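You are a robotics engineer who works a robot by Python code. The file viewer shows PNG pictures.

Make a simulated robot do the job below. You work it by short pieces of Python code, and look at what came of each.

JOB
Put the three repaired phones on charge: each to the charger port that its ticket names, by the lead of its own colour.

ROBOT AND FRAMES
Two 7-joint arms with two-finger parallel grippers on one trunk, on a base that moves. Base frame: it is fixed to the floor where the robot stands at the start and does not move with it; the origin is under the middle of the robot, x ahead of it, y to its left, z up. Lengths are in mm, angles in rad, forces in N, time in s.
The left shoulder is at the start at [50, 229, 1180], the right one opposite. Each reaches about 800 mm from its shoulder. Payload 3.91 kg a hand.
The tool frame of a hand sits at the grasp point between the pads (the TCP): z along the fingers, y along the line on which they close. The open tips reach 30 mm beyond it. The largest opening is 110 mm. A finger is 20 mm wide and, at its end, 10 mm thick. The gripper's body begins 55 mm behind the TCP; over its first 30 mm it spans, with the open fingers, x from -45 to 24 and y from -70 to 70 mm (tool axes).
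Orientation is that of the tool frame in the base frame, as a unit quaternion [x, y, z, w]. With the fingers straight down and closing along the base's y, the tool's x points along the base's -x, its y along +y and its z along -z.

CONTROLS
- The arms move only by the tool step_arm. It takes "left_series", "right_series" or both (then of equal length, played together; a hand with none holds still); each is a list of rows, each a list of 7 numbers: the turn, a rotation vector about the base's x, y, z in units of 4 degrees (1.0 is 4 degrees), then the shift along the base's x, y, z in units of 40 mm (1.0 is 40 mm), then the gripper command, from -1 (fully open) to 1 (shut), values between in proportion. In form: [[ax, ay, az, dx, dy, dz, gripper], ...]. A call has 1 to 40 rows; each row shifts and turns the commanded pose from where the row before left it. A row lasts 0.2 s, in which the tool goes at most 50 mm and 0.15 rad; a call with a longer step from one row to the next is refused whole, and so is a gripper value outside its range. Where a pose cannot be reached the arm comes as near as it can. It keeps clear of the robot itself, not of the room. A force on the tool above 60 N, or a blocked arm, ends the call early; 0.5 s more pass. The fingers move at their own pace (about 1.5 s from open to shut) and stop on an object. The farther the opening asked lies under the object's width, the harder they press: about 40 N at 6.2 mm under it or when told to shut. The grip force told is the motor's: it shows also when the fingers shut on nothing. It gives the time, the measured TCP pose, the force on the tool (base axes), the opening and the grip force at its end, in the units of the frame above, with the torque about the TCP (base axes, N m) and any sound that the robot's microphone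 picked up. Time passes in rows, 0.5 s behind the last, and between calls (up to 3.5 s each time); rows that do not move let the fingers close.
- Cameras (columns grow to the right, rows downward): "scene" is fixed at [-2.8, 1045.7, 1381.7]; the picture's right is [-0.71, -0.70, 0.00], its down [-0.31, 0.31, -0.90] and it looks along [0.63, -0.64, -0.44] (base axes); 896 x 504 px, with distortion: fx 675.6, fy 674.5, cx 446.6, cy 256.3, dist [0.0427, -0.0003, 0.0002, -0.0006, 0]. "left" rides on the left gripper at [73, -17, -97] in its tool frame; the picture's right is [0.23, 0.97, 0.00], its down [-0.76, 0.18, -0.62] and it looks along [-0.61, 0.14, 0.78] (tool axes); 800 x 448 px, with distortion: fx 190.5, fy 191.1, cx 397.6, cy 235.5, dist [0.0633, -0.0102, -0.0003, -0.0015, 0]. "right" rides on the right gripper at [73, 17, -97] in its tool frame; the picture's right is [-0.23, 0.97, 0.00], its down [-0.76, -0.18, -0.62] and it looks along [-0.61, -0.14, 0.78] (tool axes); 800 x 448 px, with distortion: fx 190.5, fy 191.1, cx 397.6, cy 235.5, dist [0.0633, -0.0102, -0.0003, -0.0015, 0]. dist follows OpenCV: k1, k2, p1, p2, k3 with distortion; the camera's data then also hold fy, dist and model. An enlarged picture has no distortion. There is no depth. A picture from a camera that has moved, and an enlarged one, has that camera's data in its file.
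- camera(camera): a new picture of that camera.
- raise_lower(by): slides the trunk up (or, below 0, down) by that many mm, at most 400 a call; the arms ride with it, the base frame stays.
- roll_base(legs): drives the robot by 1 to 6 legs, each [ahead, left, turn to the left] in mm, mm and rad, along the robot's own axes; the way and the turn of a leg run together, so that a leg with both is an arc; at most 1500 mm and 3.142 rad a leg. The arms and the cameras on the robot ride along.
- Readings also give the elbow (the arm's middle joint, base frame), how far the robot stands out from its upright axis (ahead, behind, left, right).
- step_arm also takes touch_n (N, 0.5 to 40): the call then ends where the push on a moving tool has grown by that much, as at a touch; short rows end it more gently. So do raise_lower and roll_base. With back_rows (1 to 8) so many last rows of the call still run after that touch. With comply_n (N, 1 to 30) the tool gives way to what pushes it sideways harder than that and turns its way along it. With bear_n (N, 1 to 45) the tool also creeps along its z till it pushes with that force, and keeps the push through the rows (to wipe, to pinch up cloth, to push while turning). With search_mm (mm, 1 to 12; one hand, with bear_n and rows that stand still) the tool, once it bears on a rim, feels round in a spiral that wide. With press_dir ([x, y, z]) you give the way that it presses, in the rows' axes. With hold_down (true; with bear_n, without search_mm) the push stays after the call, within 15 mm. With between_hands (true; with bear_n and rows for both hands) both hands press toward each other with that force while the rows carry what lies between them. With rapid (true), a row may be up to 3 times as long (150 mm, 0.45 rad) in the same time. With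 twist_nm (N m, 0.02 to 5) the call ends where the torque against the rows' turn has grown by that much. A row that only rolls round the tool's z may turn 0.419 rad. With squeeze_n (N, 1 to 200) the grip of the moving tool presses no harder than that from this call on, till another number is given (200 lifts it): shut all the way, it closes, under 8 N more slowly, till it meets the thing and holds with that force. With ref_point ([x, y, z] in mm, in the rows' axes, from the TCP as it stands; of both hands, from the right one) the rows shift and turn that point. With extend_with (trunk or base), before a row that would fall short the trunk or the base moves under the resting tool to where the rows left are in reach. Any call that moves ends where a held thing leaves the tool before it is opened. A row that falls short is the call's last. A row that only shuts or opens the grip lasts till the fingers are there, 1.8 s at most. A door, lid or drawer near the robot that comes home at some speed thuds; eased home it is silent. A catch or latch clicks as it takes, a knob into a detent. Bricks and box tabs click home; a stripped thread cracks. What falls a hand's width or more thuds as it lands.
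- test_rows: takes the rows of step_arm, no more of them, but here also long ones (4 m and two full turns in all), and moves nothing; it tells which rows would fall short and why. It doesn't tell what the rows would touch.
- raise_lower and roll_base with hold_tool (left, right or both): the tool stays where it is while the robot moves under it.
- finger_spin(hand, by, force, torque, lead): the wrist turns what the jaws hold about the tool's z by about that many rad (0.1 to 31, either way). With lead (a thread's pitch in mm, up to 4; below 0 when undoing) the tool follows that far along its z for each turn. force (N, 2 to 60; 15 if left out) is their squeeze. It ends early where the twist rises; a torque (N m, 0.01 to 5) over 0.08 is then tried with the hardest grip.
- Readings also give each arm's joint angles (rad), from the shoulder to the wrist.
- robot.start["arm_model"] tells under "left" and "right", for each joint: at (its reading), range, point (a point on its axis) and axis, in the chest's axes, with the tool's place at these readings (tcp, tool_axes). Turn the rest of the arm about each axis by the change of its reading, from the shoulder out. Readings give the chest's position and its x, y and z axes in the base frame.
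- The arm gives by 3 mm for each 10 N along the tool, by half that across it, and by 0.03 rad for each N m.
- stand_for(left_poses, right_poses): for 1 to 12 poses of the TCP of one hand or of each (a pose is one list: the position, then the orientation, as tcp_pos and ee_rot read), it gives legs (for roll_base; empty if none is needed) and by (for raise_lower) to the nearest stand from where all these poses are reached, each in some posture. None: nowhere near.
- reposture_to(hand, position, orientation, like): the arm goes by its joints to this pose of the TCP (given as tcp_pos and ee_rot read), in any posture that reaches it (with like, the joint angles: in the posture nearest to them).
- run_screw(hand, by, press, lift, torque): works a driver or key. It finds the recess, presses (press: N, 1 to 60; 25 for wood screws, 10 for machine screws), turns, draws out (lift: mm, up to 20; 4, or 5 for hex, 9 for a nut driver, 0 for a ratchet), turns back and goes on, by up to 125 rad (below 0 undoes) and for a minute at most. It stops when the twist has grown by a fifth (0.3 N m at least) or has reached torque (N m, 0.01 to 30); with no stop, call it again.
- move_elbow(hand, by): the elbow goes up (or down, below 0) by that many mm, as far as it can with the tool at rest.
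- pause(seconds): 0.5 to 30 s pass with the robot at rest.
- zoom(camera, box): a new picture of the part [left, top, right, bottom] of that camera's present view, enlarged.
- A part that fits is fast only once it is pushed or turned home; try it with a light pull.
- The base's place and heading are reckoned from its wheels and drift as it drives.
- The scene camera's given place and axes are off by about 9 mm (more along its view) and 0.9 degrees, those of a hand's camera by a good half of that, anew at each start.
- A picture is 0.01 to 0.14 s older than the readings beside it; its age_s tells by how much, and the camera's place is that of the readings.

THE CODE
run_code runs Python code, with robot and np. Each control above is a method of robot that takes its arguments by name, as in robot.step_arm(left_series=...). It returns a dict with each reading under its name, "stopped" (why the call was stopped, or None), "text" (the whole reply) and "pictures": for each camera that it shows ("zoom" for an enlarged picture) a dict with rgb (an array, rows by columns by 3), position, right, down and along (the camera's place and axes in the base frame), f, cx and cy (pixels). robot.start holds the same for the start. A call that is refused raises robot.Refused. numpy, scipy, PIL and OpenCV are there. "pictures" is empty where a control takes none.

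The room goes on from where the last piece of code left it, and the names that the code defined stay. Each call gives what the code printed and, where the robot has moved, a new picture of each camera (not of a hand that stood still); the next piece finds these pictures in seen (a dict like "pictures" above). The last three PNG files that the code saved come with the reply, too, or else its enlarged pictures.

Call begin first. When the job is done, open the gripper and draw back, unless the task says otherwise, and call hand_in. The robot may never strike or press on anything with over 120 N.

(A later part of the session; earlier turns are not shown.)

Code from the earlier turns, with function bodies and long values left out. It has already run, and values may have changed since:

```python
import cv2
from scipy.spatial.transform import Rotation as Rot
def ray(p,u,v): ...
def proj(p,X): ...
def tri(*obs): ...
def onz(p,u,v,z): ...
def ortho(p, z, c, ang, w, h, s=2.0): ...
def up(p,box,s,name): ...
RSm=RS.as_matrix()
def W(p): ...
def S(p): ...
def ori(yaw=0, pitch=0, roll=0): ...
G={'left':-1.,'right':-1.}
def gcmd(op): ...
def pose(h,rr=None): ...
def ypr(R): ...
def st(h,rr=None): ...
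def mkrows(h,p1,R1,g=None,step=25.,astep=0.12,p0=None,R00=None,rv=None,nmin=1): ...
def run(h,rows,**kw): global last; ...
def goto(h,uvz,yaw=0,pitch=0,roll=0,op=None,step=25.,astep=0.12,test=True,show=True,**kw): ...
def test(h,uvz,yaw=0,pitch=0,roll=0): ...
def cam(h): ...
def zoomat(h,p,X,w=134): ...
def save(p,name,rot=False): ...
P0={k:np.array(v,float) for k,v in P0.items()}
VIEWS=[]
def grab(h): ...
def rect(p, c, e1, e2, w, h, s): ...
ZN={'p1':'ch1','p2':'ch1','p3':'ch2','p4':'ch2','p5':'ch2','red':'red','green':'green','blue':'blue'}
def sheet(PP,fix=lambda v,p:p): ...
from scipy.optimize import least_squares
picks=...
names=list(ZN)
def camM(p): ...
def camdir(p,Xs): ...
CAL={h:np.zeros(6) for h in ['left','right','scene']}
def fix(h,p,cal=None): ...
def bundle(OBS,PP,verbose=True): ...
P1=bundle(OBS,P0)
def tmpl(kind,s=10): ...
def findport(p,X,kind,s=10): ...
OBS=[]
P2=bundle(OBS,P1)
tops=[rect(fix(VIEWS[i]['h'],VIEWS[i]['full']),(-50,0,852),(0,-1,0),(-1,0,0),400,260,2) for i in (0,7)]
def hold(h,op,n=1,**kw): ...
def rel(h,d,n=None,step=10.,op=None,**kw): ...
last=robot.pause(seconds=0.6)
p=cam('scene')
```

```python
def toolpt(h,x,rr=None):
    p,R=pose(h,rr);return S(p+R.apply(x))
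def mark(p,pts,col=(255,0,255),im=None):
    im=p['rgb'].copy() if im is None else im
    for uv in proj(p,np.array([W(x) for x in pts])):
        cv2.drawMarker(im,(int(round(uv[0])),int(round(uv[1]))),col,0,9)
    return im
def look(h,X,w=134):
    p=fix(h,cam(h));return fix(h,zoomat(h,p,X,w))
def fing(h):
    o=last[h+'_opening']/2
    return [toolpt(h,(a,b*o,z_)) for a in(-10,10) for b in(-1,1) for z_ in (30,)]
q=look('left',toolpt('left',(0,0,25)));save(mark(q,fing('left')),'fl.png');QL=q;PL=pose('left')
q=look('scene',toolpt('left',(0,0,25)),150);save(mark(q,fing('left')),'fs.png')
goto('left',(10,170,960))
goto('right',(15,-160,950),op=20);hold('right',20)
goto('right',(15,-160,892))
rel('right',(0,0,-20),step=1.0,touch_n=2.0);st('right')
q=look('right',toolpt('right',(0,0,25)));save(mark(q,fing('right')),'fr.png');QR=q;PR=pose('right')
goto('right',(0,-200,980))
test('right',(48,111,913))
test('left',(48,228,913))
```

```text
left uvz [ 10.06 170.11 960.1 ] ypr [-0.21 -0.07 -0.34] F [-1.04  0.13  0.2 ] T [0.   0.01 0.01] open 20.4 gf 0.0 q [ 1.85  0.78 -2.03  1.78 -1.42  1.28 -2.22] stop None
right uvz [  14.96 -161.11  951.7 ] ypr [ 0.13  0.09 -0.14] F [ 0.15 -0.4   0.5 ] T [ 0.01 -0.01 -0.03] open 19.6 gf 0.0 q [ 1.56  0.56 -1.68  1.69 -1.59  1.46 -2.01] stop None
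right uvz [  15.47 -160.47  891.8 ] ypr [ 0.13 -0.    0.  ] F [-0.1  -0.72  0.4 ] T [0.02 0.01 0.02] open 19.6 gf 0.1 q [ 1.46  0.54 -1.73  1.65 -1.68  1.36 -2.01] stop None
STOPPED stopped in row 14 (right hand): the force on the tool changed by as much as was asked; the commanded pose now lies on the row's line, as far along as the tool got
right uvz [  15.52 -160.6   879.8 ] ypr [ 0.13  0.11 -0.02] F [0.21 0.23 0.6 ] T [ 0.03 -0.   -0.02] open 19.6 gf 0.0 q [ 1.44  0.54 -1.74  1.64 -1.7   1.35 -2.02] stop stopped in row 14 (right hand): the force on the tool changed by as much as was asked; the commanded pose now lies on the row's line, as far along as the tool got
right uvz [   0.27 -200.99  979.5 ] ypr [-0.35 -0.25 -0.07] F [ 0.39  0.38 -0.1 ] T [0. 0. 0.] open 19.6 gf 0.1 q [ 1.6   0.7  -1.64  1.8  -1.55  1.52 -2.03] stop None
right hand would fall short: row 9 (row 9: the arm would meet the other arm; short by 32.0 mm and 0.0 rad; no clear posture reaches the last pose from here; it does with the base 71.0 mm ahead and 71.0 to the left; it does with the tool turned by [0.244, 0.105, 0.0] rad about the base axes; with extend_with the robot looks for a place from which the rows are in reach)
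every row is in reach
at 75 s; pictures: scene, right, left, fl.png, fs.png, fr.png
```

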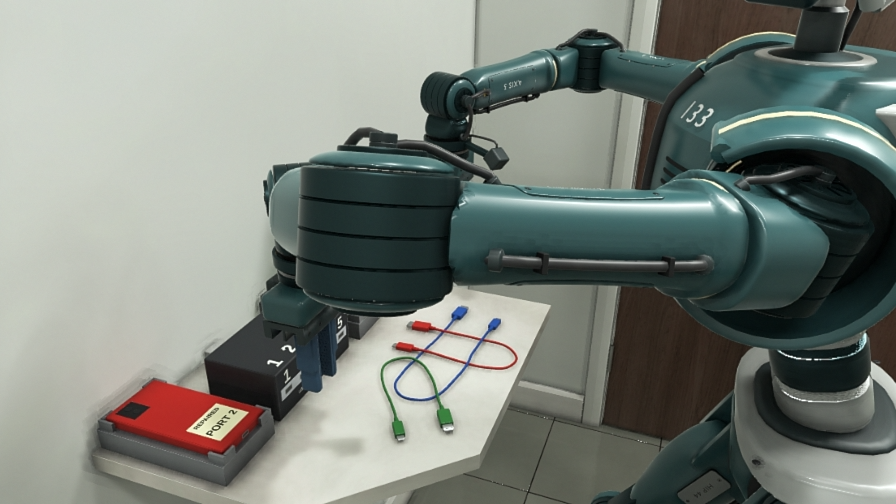

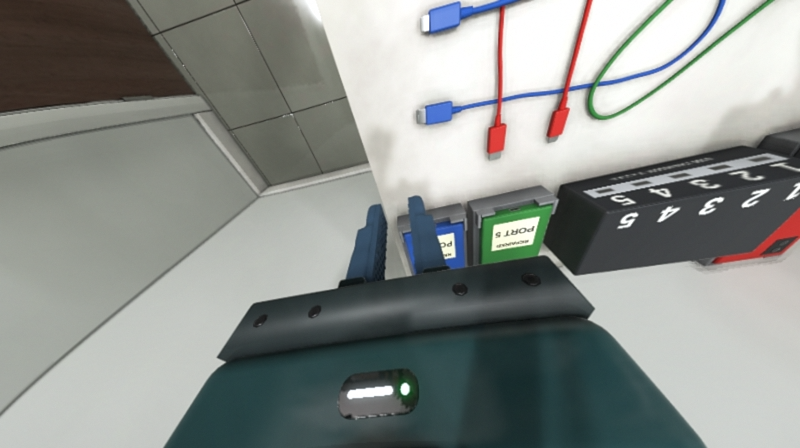

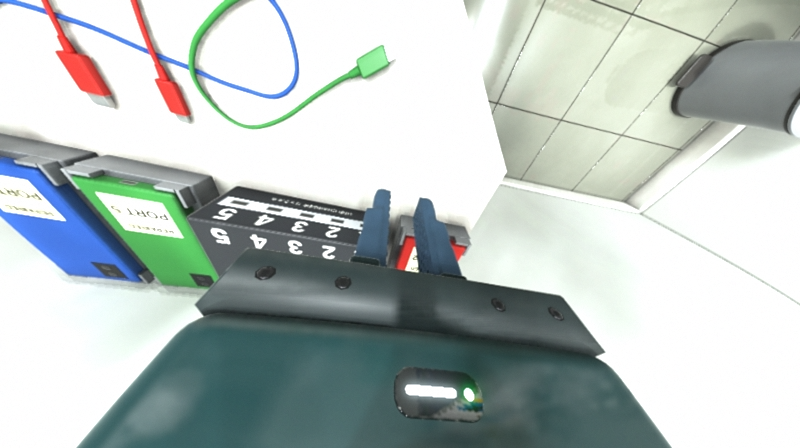

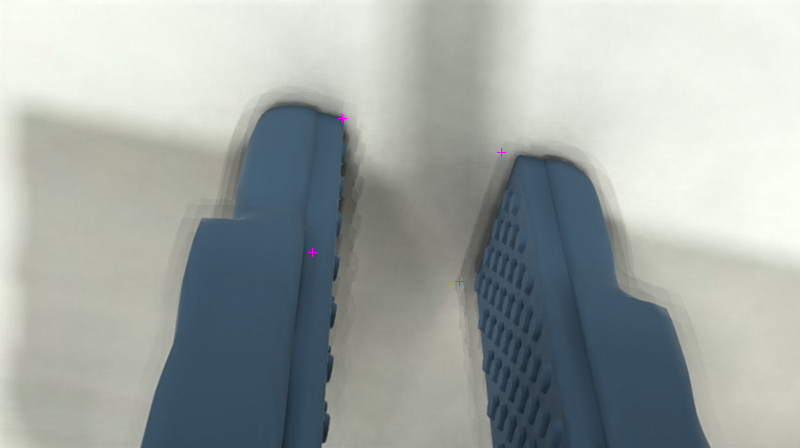

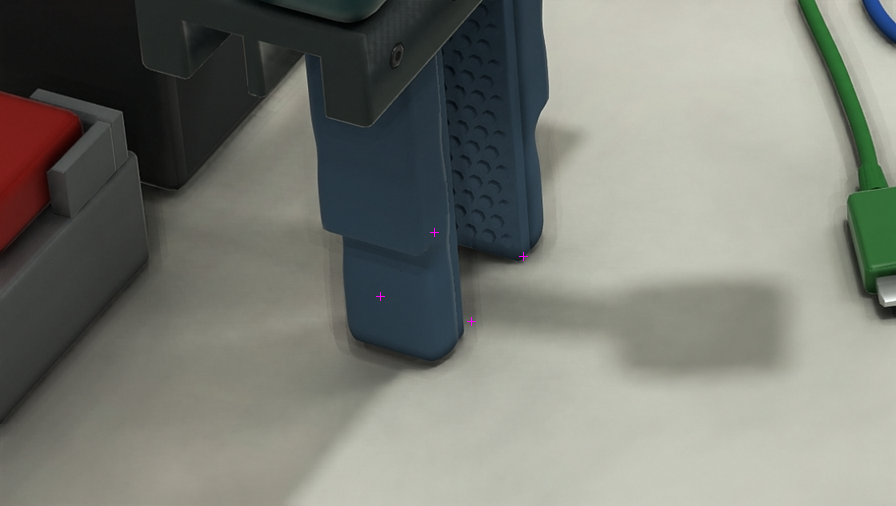

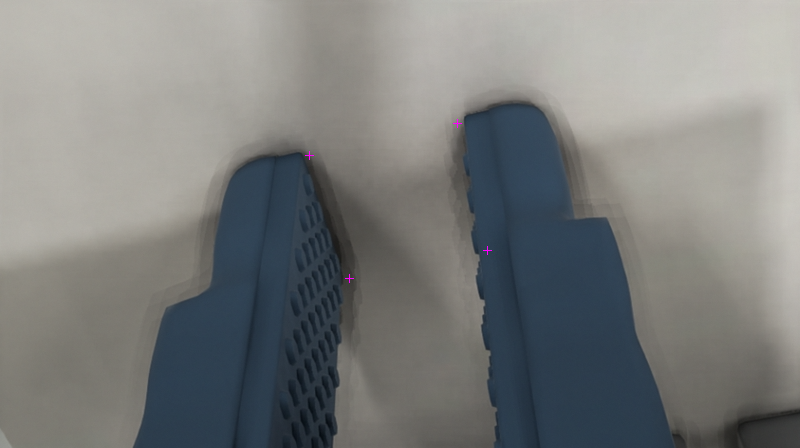

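```python
FOBS=[]
for h,q,PP_,o,pts in [('left',QL,PL,10.2,[(342,116),(517,156)]),('right',QR,PR,9.8,[(304,153),(465,115)])]:
    for sgn,(x,y) in zip((-1,1),pts):
        d=np.array([(x-q['cx'])/q['f'],(y-q['cy'])/q['f'],1]);d/=np.linalg.norm(d)
        FOBS.append((h,np.array([10,sgn*(o+0.8),29.7]),d))
# nominal camera in the tool frame
CT={}
for h in('left','right'):
    vs=[v for v in VIEWS if v['h']==h]
    CT[h]=(np.mean([v['pose'][1].inv().apply(v['full']['position']-v['pose'][0]) for v in vs],0),Rot.from_matrix([v['pose'][1].inv().as_matrix()@camM(v['full']) for v in vs]).mean().as_matrix())
    print(h,CT[h][0],np.std([v['pose'][1].inv().apply(v['full']['position']-v['pose'][0]) for v in vs],0))
def bundle2():
    ns=names;hs=['left','right','scene'];vi=[i for i in range(len(VIEWS)) if VIEWS[i]['h']!='scene']
    x0=np.r_[np.concatenate([CAL[h] for h in hs]),np.concatenate([P2[n] for n in ns]),np.zeros(6*len(vi))]
    b=18+3*len(ns)
    def res(x):
        cal={h:x[6*k:6*k+6] for k,h in enumerate(hs)};out=[];cs={}
        for i in range(len(VIEWS)):
            q=fix(VIEWS[i]['h'],VIEWS[i]['full'],cal);pos=q['position'];M=camM(q)
            if i in vi:
                e=x[b+6*vi.index(i):][:6];dR=Rot.from_rotvec(e[:3]).as_matrix();t=VIEWS[i]['pose'][0]
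                pos=t+dR@(pos-t)+e[3:];M=dR@M
            cs[i]=(pos,M)
        for i,n,d in OBS:
            k=ns.index(n);Y=(W(x[18+3*k:21+3*k])-cs[i][0])@cs[i][1];out.append((Y-d*(Y@d))/0.15)
        for h,X,d in FOBS:
            M=CT[h][1];Y=(X-CT[h][0]-M@cal[h][3:])@(M@Rot.from_rotvec(cal[h][:3]).as_matrix());out.append((Y-d*(Y@d))/np.array([.25,.6,.6]))
        pr=[np.r_[cal[h][:3]/(0.012 if h=='scene' else .007),cal[h][3:]/(8 if h=='scene' else 4)] for h in hs]
        nu=x[b:].reshape(-1,6)/np.array([.003]*3+[.5]*3)
        return np.r_[np.concatenate(out),np.concatenate(pr),nu.ravel()]
    s=least_squares(res,x0,loss='soft_l1',f_scale=2.0,x_scale='jac')
    for k,h in enumerate(hs): CAL[h]=s.x[6*k:6*k+6];print(h,np.degrees(CAL[h][:3]),CAL[h][3:])
    nu=s.x[b:].reshape(-1,6);print('nuis',np.degrees(nu[:,:3].std(0)),nu[:,3:].std(0),'rms',np.sqrt(np.mean(s.fun[:3*len(OBS)]**2))*.15,s.fun[3*len(OBS):][:12])
    return {n:s.x[18+3*k:21+3*k] for k,n in enumerate(ns)}
P3=bundle2()
for n in names: print(n,P3[n])
def top(p,c,w=100,h=70,s=6,z=858,yaw=0,grid=10):
    a=np.radians(yaw);e2=-np.array([np.cos(a),np.sin(a),0]);e1=np.array([np.sin(a),-np.cos(a),0])
    im=rect(p,(c[0],c[1],z),e1,e2,w,h,s).copy()
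    if grid:
        for i in np.arange(-20,21)*grid:
            for j in np.arange(-20,21)*grid:
                if abs(i)<w/2 and abs(j)<h/2: cv2.drawMarker(im,(int((w/2+i)*s),int((h/2+j)*s)),(0,0,0) if (i or j) else (255,255,0),0,3 if (i or j) else 9)
    return im
goto('right',(-30,-300,1000))
goto('left',(20,-50,950),op=30)
ims=[top(look(h,(0,-62,855),w),(0,-62)) for h,w in (('left',160),('right',134),('scene',150))]
save(np.vstack(ims),'top.png')
```

```text
left [ 73.14 -17.09 -97.96] [0.62 1.12 0.84]
right [ 73.04  17.03 -97.02] [0.69 0.78 0.87]
left [-0.45 -0.28 -0.  ] [-2.51  0.79 -1.73]
right [-0.16  0.39  0.56] [-1.02 -1.36 -6.95]
scene [ 0.17 -0.18 -0.2 ] [-0.64  1.5  -4.18]
nuis [0.04 0.07 0.04] [0.56 0.49 0.44] rms 0.026527489393566264 [ 0.6   0.86  0.21 -0.82  0.2   0.08 -0.33 -0.66 -0.12 -0.42 -0.06 -0.  ]
p1 [ 72.01 143.16 883.37]
p2 [ 72.03 111.16 883.43]
p3 [ 71.99  79.08 883.58]
p4 [ 71.92  47.05 883.6 ]
p5 [ 71.94  15.   883.64]
red [ 72.1  228.29 883.26]
green [ 71.85 -73.99 883.83]
blue [  71.76 -172.03  884.04]
right uvz [ -30.5  -299.38  999.  ] ypr [ 0.01 -0.    0.  ] F [ 0.29  0.42 -0.9 ] T [ 0.01 -0.    0.01] open 19.6 gf 0.0 q [ 1.63  1.03 -1.61  1.96 -1.53  1.57 -2.21] stop None
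left uvz [ 18.92 -50.68 950.5 ] ypr [-0.1  -0.09  0.14] F [-0.16  0.62 -0.5 ] T [ 0.02  0.02 -0.01] open 29.5 gf 0.0 q [ 1.75  0.15 -1.92  1.44 -1.35  1.29 -1.93] stop None
at 79 s; pictures: scene, right, left, top.png
```

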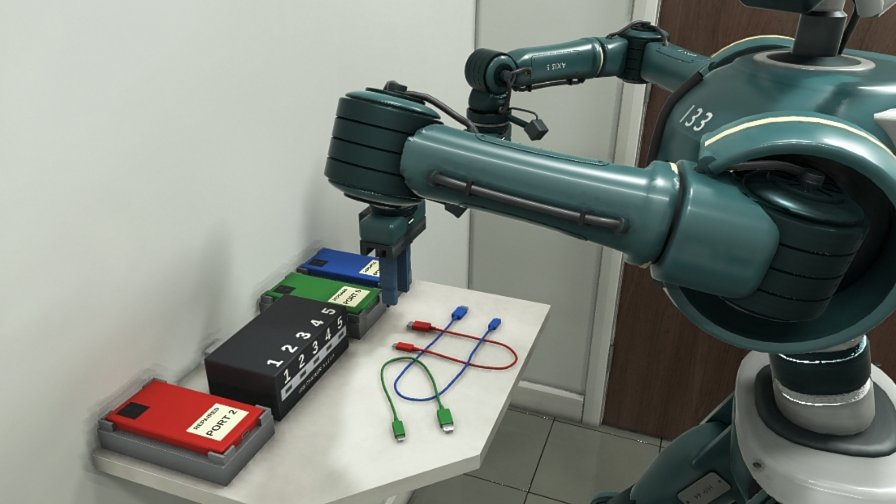

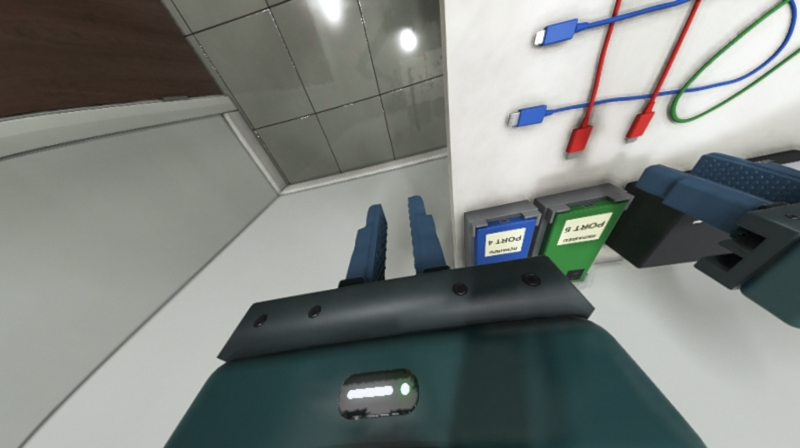

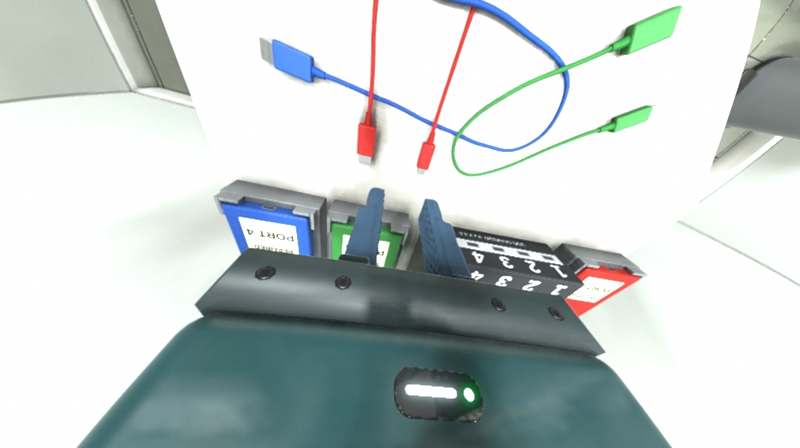

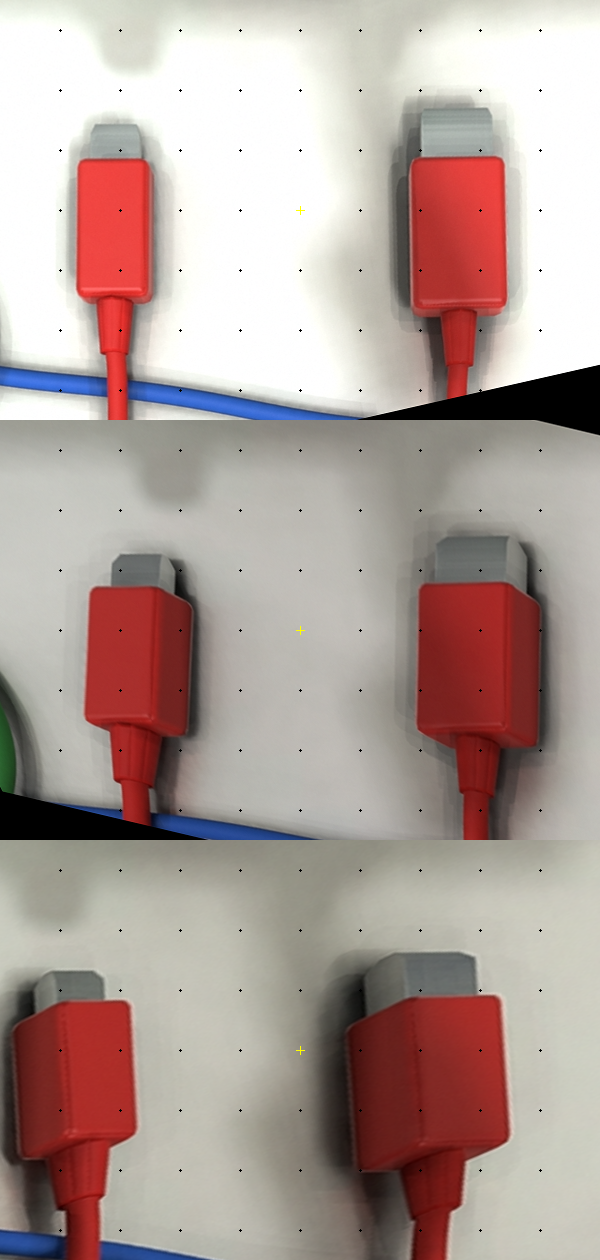

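```python
PORT={n:P3[n].copy() for n in names}
goto('left',(-6,-31,900),op=28)
goto('left',(-6,-31,890),op=28)
q=look('left',(-4,-31,855))
save(top(q,(-6,-31),70,70,8,z=857),'top.png')
```

```text
left uvz [ -4.57 -29.93 900.6 ] ypr [-0.1   0.02  0.11] F [-0.23 -0.77 -1.1 ] T [-0.01  0.   -0.01] open 28.5 gf 0.1 q [ 1.69  0.21 -2.    1.57 -1.44  1.17 -1.84] stop None
left uvz [ -5.7  -30.74 889.5 ] ypr [ 0.01  0.02 -0.47] F [-0.24  0.44  0.4 ] T [-0.02  0.02 -0.03] open 28.5 gf 0.0 q [ 1.67  0.21 -2.01  1.57 -1.46  1.15 -1.84] stop None
at 80 s; pictures: scene, left, top.png
```

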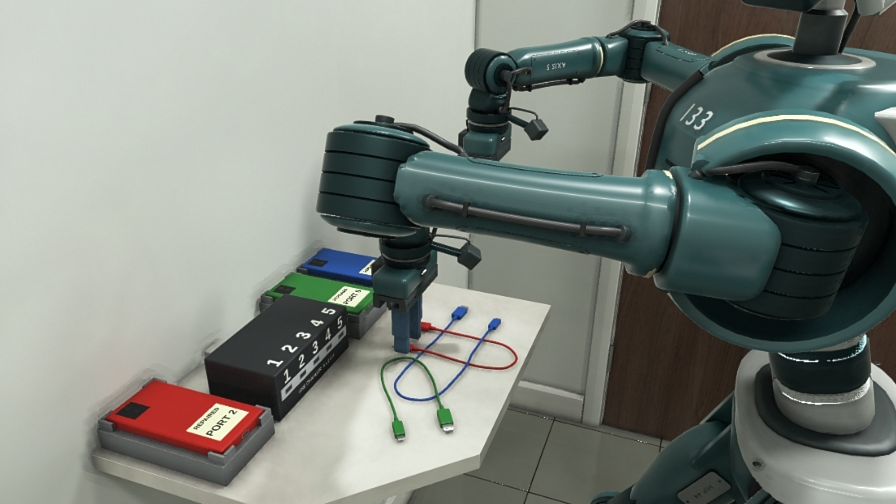

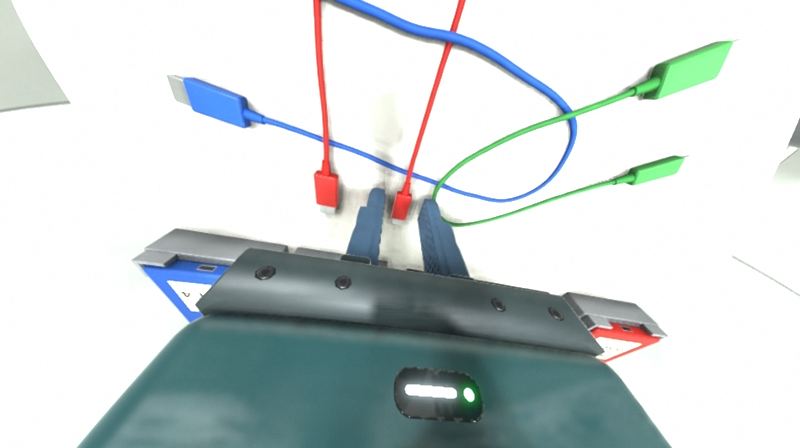

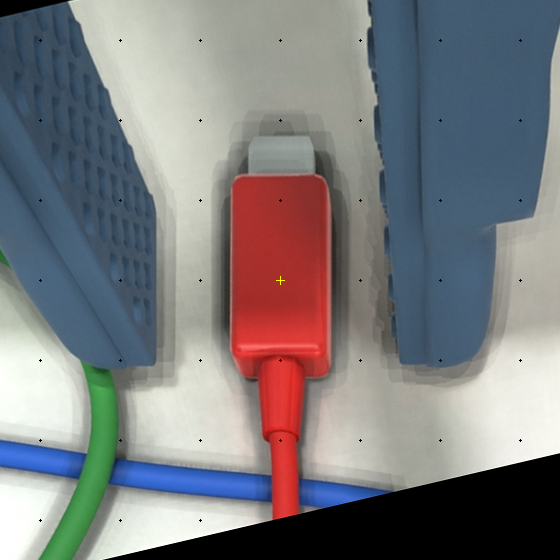

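```python
rel('left',(-1.2,-0.3,0),op=17.5);hold('left',17.5);st('left')
rel('left',(0,0,-13),step=1.0,touch_n=2.0);st('left')
q=look('left',(-4,-31,855))
save(top(q,(-6,-31),70,70,8,z=857),'top.png')
```

```text
left uvz [ -6.84 -30.12 890.4 ] ypr [ 0.01  0.02 -0.47] F [-0.34  0.7   0.2 ] T [ 0.01  0.04 -0.01] open 17.5 gf 0.0 q [ 1.67  0.21 -2.01  1.57 -1.46  1.15 -1.83] stop None
STOPPED stopped in row 13 (left hand): the force on the tool changed by as much as was asked; the commanded pose now lies on the row's line, as far along as the tool got
left uvz [ -7.78 -30.25 880.6 ] ypr [-0.1   0.06 -0.25] F [ 0.31 -0.03  0.1 ] T [ 0.04 -0.05 -0.02] open 17.6 gf 0.0 q [ 1.66  0.2  -2.02  1.56 -1.47  1.13 -1.83] stop stopped in row 13 (left hand): the force on the tool changed by as much as was asked; the commanded pose now lies on the row's line, as far along as the tool got
at 84 s; pictures: scene, left, top.png
```

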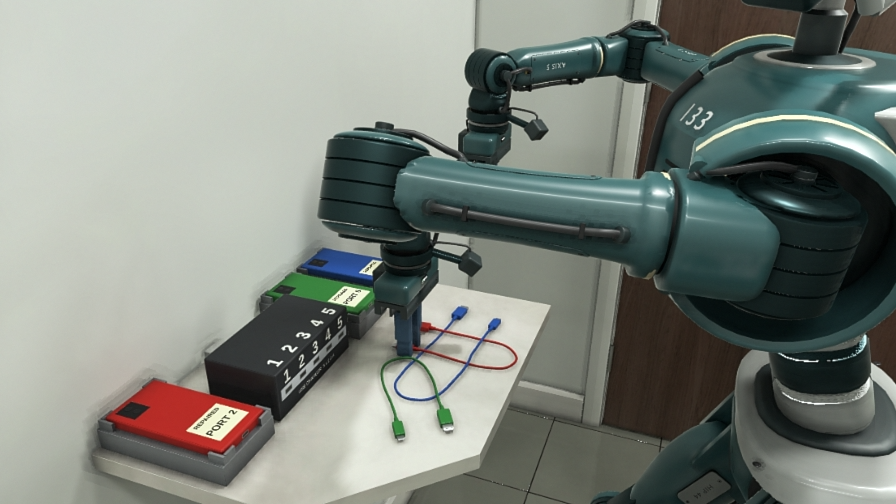

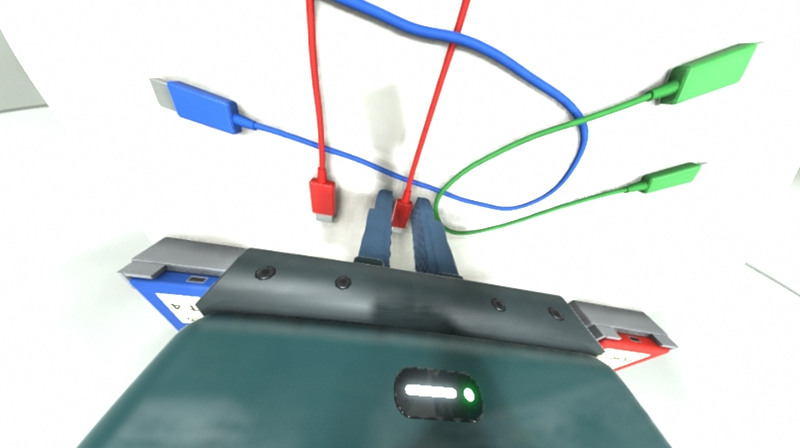

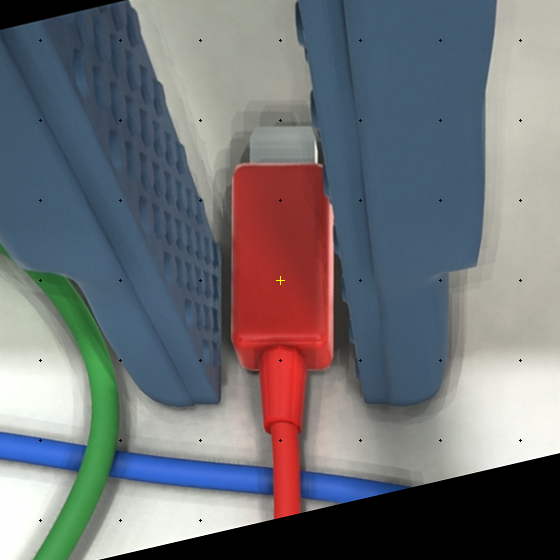

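```python
rel('left',(0,0,0.3),op=13);hold('left',13)
hold('left',0);hold('left',0,2);st('left')
def toolview(h,p=None,zt=23,w=50,hh=60,s=9,cx=-8):
    # view of the plane z_tool=zt in the nominal (noise-free) camera mount; up = forward (-x tool)
    p=p or zoomat(h,cam(h),toolpt(h,(cx,0,zt)),134)
    q=toolcam(h,p)
    U,V=np.meshgrid(np.arange(w*s),np.arange(hh*s))
    X=np.stack([cx+((V+.5)/s-hh/2),-((U+.5)/s-w/2),np.full(U.shape,float(zt))],-1).reshape(-1,3)
    uv=tproj(q,X).reshape(U.shape+(2,)).astype(np.float32)
    im=cv2.remap(p['rgb'],uv[...,0],uv[...,1],cv2.INTER_CUBIC)
    for x in range(-40,30,5):
        for y in range(-20,25,5):
            cv2.drawMarker(im,(int((w/2-y)*s),int((hh/2+x-cx)*s)),(255,255,0) if x==0 and y==0 else (0,255,255),0,9 if x==0 and y==0 else 2)
    return im,q
def toolcam(h,p):
    M=CT[h][1];q=dict(p);q['position']=CT[h][0]+M@CAL[h][3:];q['right'],q['down'],q['along']=(M@Rot.from_rotvec(CAL[h][:3]).as_matrix()).T
    return q
def tproj(q,X):
    Y=np.atleast_2d(X)-q['position'];zz=Y@q['along']
    return np.stack([q['cx']+q['f']*(Y@q['right'])/zz,q['cy']+q['f']*(Y@q['down'])/zz],1)
a,_=toolview('left')
rel('left',(0,0,20),step=5);st('left')
b,_=toolview('left')
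save(np.hstack([a,b]),'tv.png')
q=look('scene',toolpt('left',(0,0,25)),150);save(q,'sc.png')
```

```text
left uvz [ -7.82 -30.34 880.6 ] ypr [ 0.13  0.06 -0.25] F [ 0.69 -0.42 -0.5 ] T [-0.   -0.01  0.  ] open 11.2 gf 40.1 q [ 1.66  0.2  -2.02  1.56 -1.47  1.13 -1.83] stop None
left uvz [ -7.36 -31.53 899.2 ] ypr [ 0.13  0.06 -0.25] F [ 0.29  0.42 -0.9 ] T [ 0.01 -0.   -0.04] open 11.1 gf 40.2 q [ 1.69  0.22 -2.    1.58 -1.45  1.17 -1.83] stop None
at 88 s; pictures: scene, left, tv.png, sc.png
```

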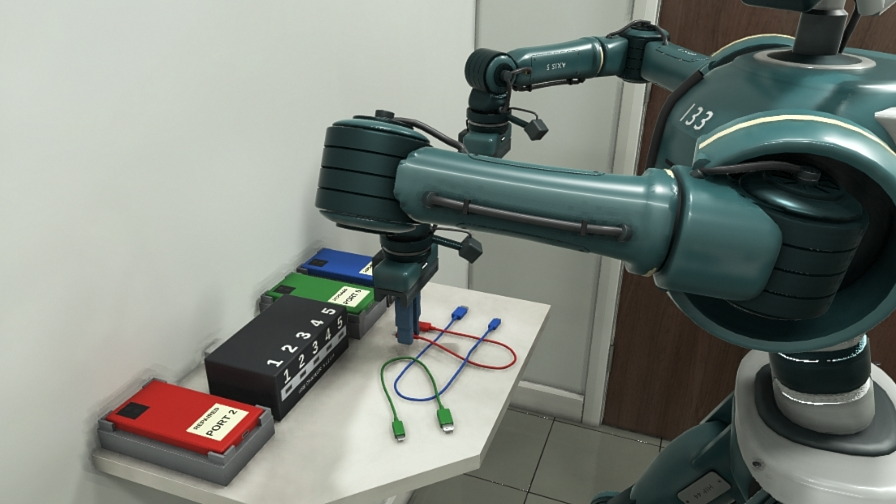

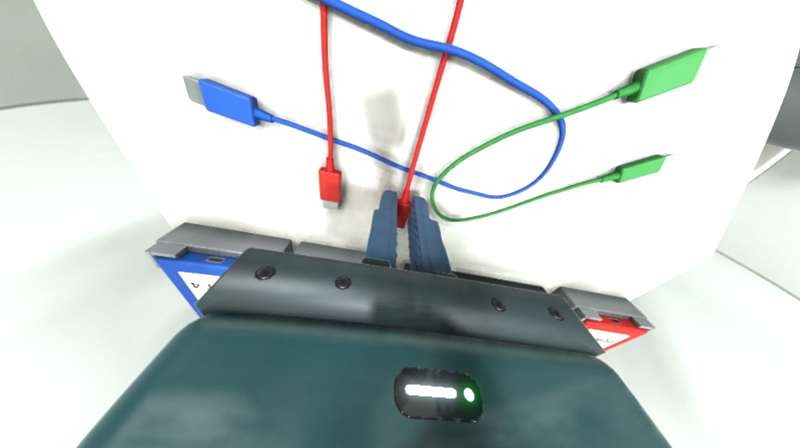

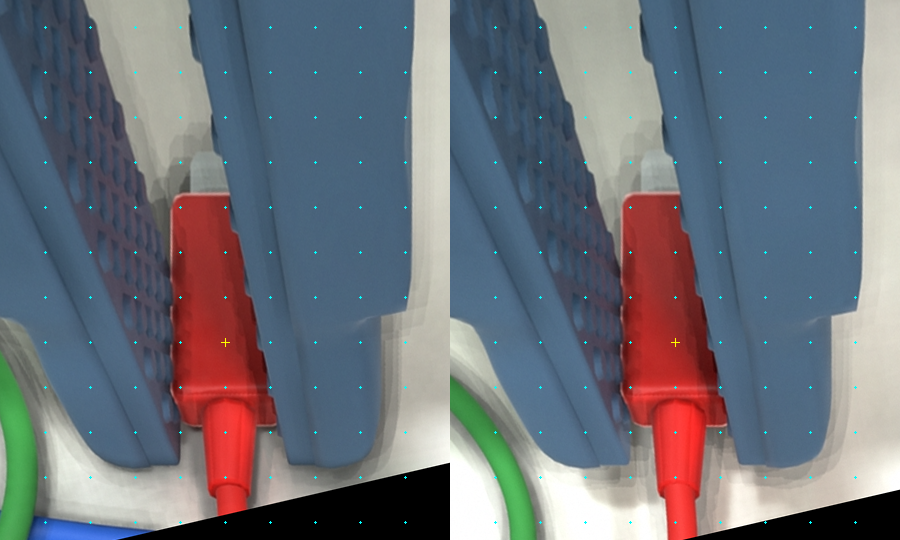

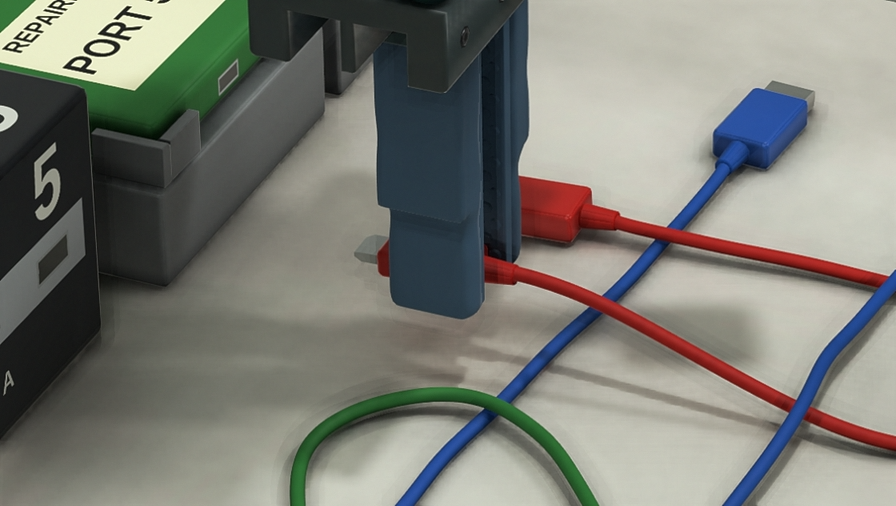

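```python
goto('left',(15,20,915),step=6)
goto('left',(15,95,925),step=6)
def over(h,w=460,hh=300,c=(-40,20),z=853):
    p=fix(h,cam(h));return top(p,c,w,hh,2,z=z,grid=50)
save(over('right'),'top.png')
```

```text
left uvz [ 14.96  20.81 916.8 ] ypr [ 0.24 -0.09  0.14] F [ 0.43  0.47 -0.8 ] T [-0.02 -0.   -0.03] open 11.1 gf 40.1 q [ 1.72  0.35 -1.99  1.6  -1.43  1.2  -1.95] stop None
left uvz [ 14.08  94.33 924.5 ] ypr [-0.23 -0.11  0.02] F [-0.44 -0.24  0.3 ] T [ 0.   -0.04  0.  ] open 11.1 gf 39.8 q [ 1.77  0.56 -2.03  1.7  -1.44  1.2  -2.06] stop None
at 93 s; pictures: scene, left, top.png
```

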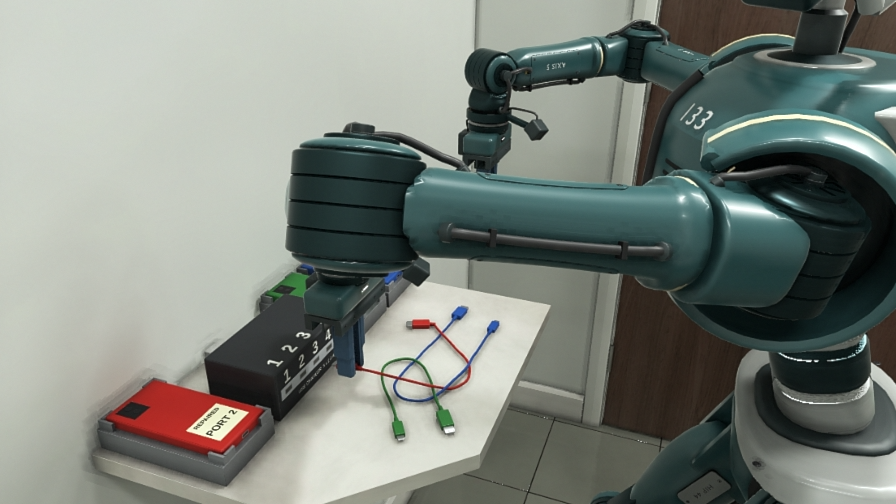

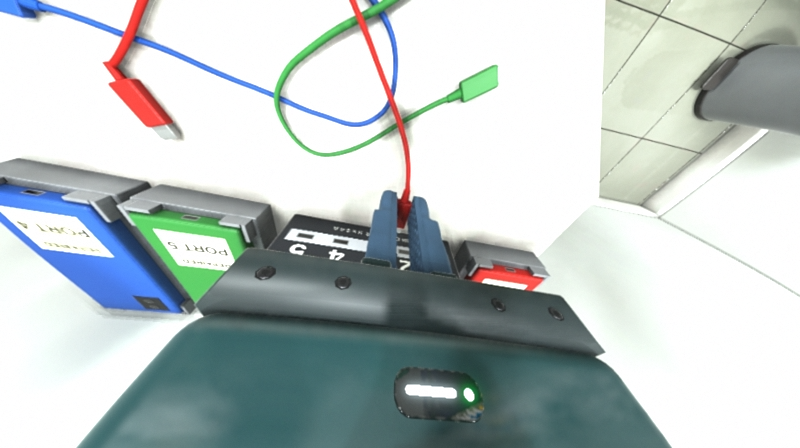

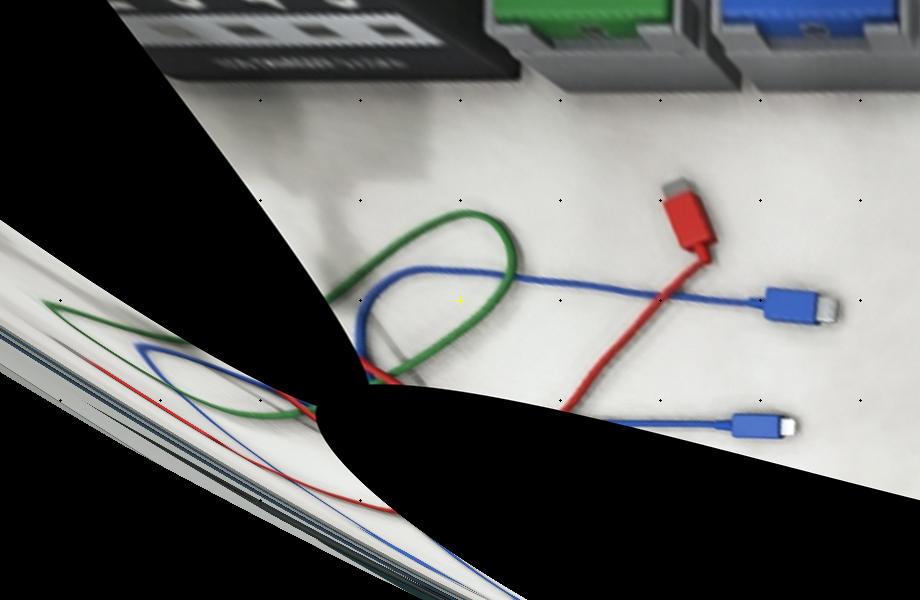

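```python
save(look('scene',(-50,-40,855),150),'sc.png')
goto('right',(5,-100,960),op=30)
q=look('right',(-3,-93,855));save(top(q,(-3,-93),80,70,8,z=858.5),'top.png')
```

```text
right uvz [   5.09 -100.67  961.4 ] ypr [ 0.01 -0.14 -0.09] F [-1.26 -0.86 -0.7 ] T [0.01 0.01 0.01] open 29.8 gf 0.1 q [ 1.59  0.4  -1.67  1.65 -1.55  1.48 -1.9 ] stop None
at 95 s; pictures: scene, right, sc.png, top.png
```

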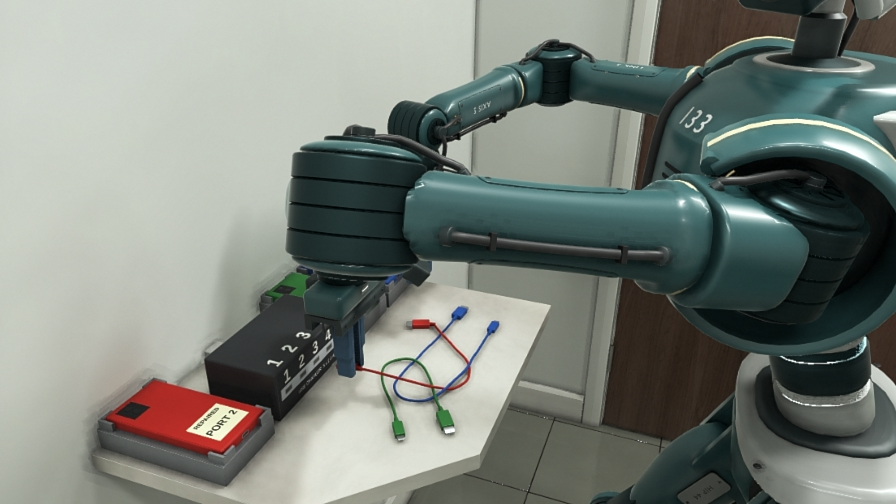

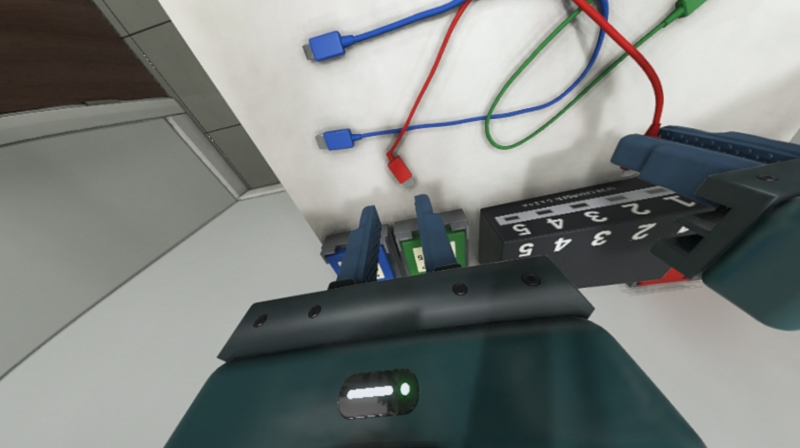

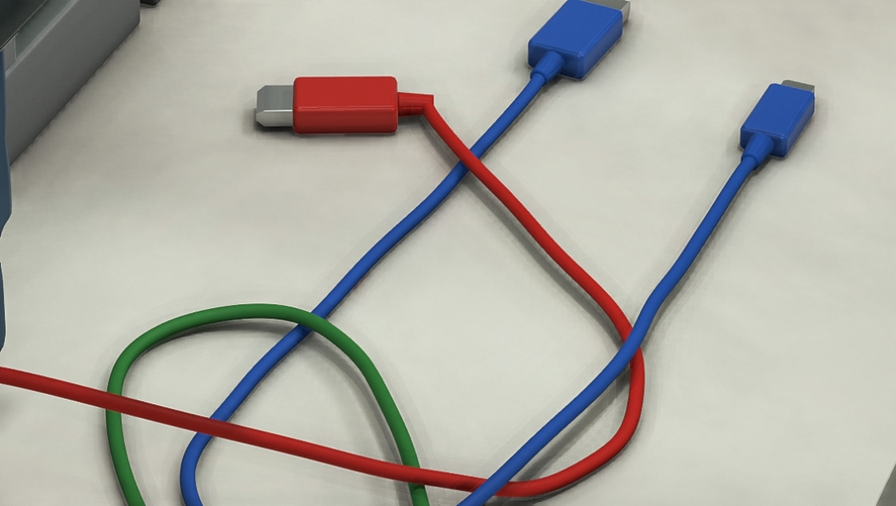

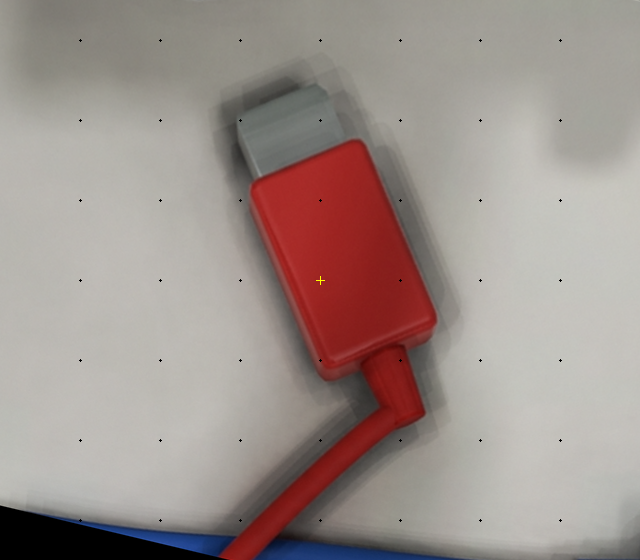

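```python
goto('right',(-1.6,-96.9,905),yaw=21.7,op=26)
goto('right',(-1.6,-96.9,891),yaw=21.7,op=26)
def pre(h,thick):
    zt=toolpt(h,(0,0,0))[2]-(850+thick)
    im,_=toolview(h,zt=zt);return im
save(pre('right',8.5),'tv.png')
```

```text
right uvz [ -0.6  -94.53 905.6 ] ypr [21.65  0.26  0.02] F [ 0.7   0.34 -0.3 ] T [0.02 0.02 0.02] open 25.7 gf 0.0 q [ 1.48  0.38 -1.74  1.63 -1.67  1.38 -2.25] stop None
right uvz [ -2.5  -99.05 889.6 ] ypr [21.54 -0.36  0.03] F [ 0.   0.  -0.5] T [0.05 0.03 0.  ] open 25.7 gf 0.2 q [ 1.46  0.38 -1.75  1.62 -1.68  1.36 -2.25] stop None
at 97 s; pictures: scene, right, tv.png
```

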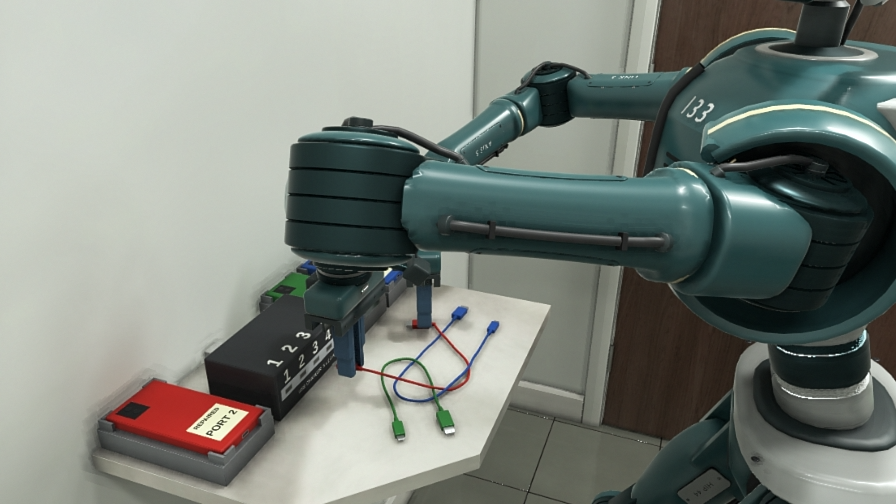

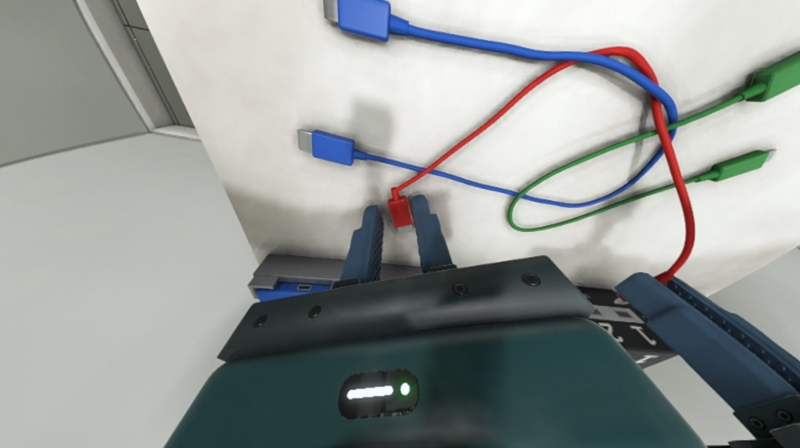

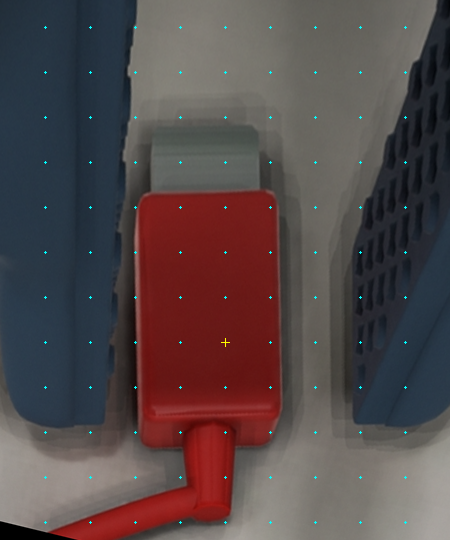

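```python
def relh(h,f,l,z=0,dyaw=0,op=None):
    a=np.radians(ypr(pose(h)[1])[0]);d=RSm@np.array([f*np.cos(a)-l*np.sin(a),f*np.sin(a)+l*np.cos(a),z])
    n=int(max(1,np.ceil(np.linalg.norm(d)/10),np.ceil(abs(dyaw)/6)))
    return run(h,[[0,0,float(dyaw/4/n),*map(float,d/n/40),G[h] if op is None else gcmd(op)]]*n)
def down_grip(h,width):
    z=toolpt(h,(0,0,0))[2]
    rel(h,(0,0,-(z-877)),step=1.0,touch_n=2.0);st(h)
    if abs(toolpt(h,(0,0,0))[2]-880)>1.6: print('not at the table');return False
    rel(h,(0,0,0.3),op=width+1.5);hold(h,width+1.5)
    hold(h,0);hold(h,0,2);st(h);return True
relh('right',1.7,1.7)
if down_grip('right',16):
    a,_=toolview('right',zt=21.5)
    rel('right',(0,0,20),step=5);st('right')
    b,_=toolview('right',zt=21.5)
    save(np.hstack([a,b]),'tv.png')
    q=look('scene',toolpt('right',(0,0,25)),150);save(q,'sc.png')
```

```text
STOPPED stopped in row 13 (right hand): the force on the tool changed by as much as was asked; the commanded pose now lies on the row's line, as far along as the tool got
right uvz [ -2.9  -96.24 879.1 ] ypr [21.54 -0.36  0.03] F [-0.99  0.22  1.  ] T [-0.02  0.01  0.01] open 25.7 gf 0.0 q [ 1.44  0.37 -1.76  1.6  -1.7   1.34 -2.26] stop stopped in row 13 (right hand): the force on the tool changed by as much as was asked; the commanded pose now lies on the row's line, as far along as the tool got
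right uvz [ -2.8  -96.28 879.2 ] ypr [21.54 -0.36  0.03] F [ 0.39  0.38 -0.7 ] T [-0.02  0.01  0.02] open 14.9 gf 39.8 q [ 1.44  0.37 -1.76  1.6  -1.7   1.34 -2.26] stop None
right uvz [ -0.53 -96.09 900.9 ] ypr [21.54 -0.26 -0.02] F [-0.44 -0.24  0.5 ] T [ 0.04  0.01 -0.03] open 14.9 gf 39.4 q [ 1.48  0.38 -1.74  1.62 -1.67  1.38 -2.25] stop None
at 104 s; pictures: scene, right, tv.png, sc.png
```

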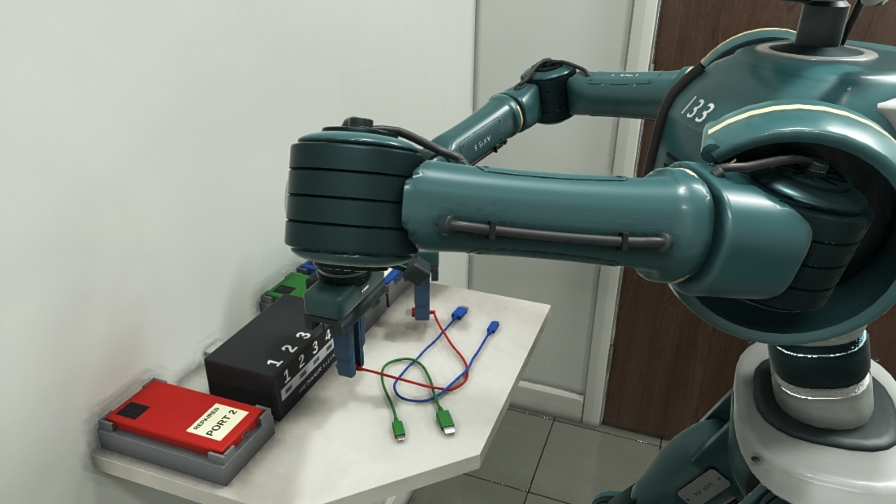

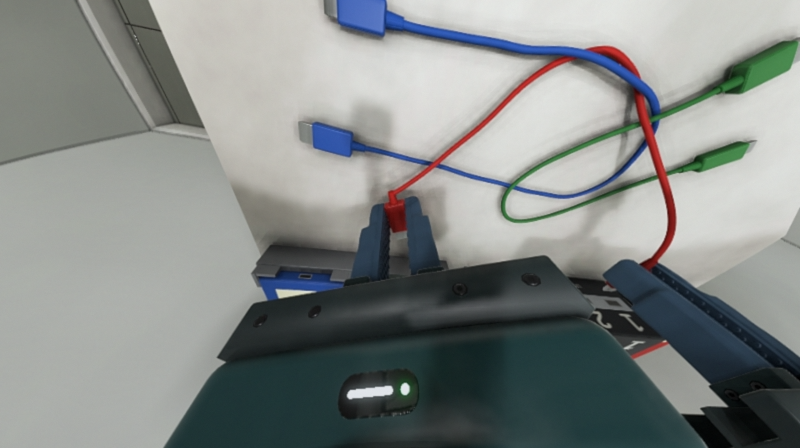

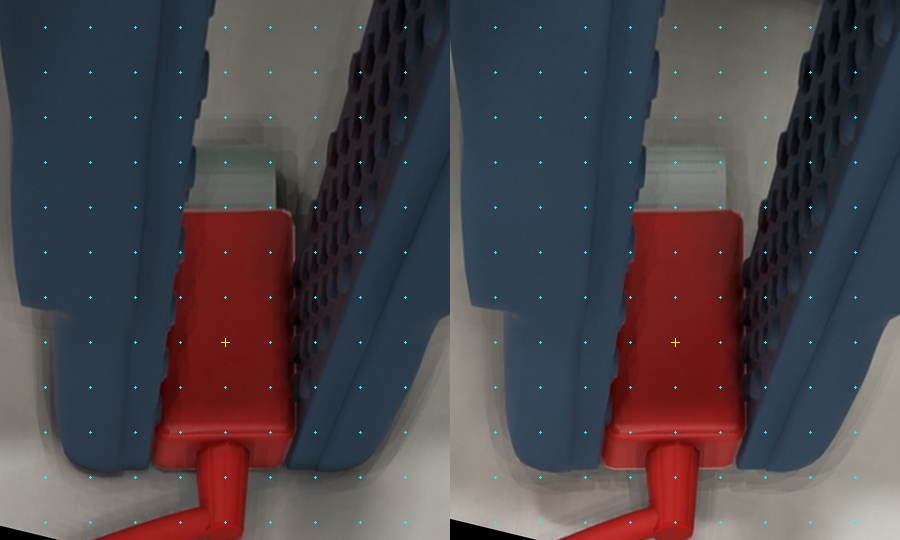

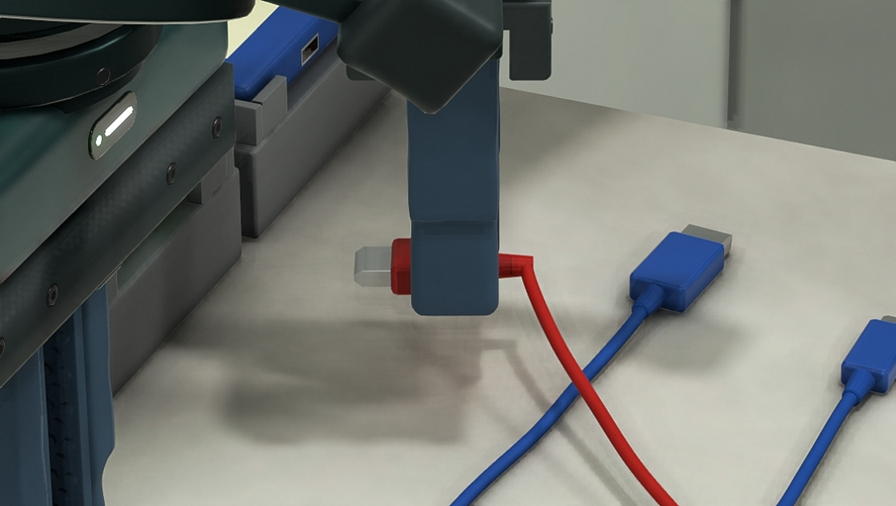

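```python
def both(L,R,step=6.,astep=0.06,**kw):
    global last
    pl,Rl=W(L[0]),ori(*L[1:]);pr,Rr=W(R[0]),ori(*R[1:])
    n=max(len(mkrows('left',pl,Rl,step=step,astep=astep)),len(mkrows('right',pr,Rr,step=step,astep=astep)))
    a=mkrows('left',pl,Rl,step=step,astep=astep,nmin=n);b=mkrows('right',pr,Rr,step=step,astep=astep,nmin=n)
    for i in range(0,n,40):
        last=robot.step_arm(left_series=a[i:i+40],right_series=b[i:i+40],**kw)
        if last['stopped']: print('STOPPED',last['stopped']);break
    st('left');st('right')
both(((32,115,925),0),((32,-90,915),0),step=4)
save(look('scene',(-50,0,855),220),'sc.png')
```

```text
left uvz [ 32.53 114.36 926.  ] ypr [-0.23 -0.11  0.02] F [-0.77 -0.75 -0.2 ] T [ 0.   -0.02 -0.01] open 11.1 gf 39.9 q [ 1.75  0.58 -2.03  1.63 -1.44  1.2  -2.15] stop None
right uvz [ 31.15 -90.82 914.1 ] ypr [ 0.37 -0.11  0.02] F [-0.31 -1.18 -0.6 ] T [-0.02  0.05  0.01] open 14.9 gf 39.4 q [ 1.49  0.33 -1.7   1.48 -1.64  1.41 -1.98] stop None
at 106 s; pictures: scene, right, left, sc.png
```

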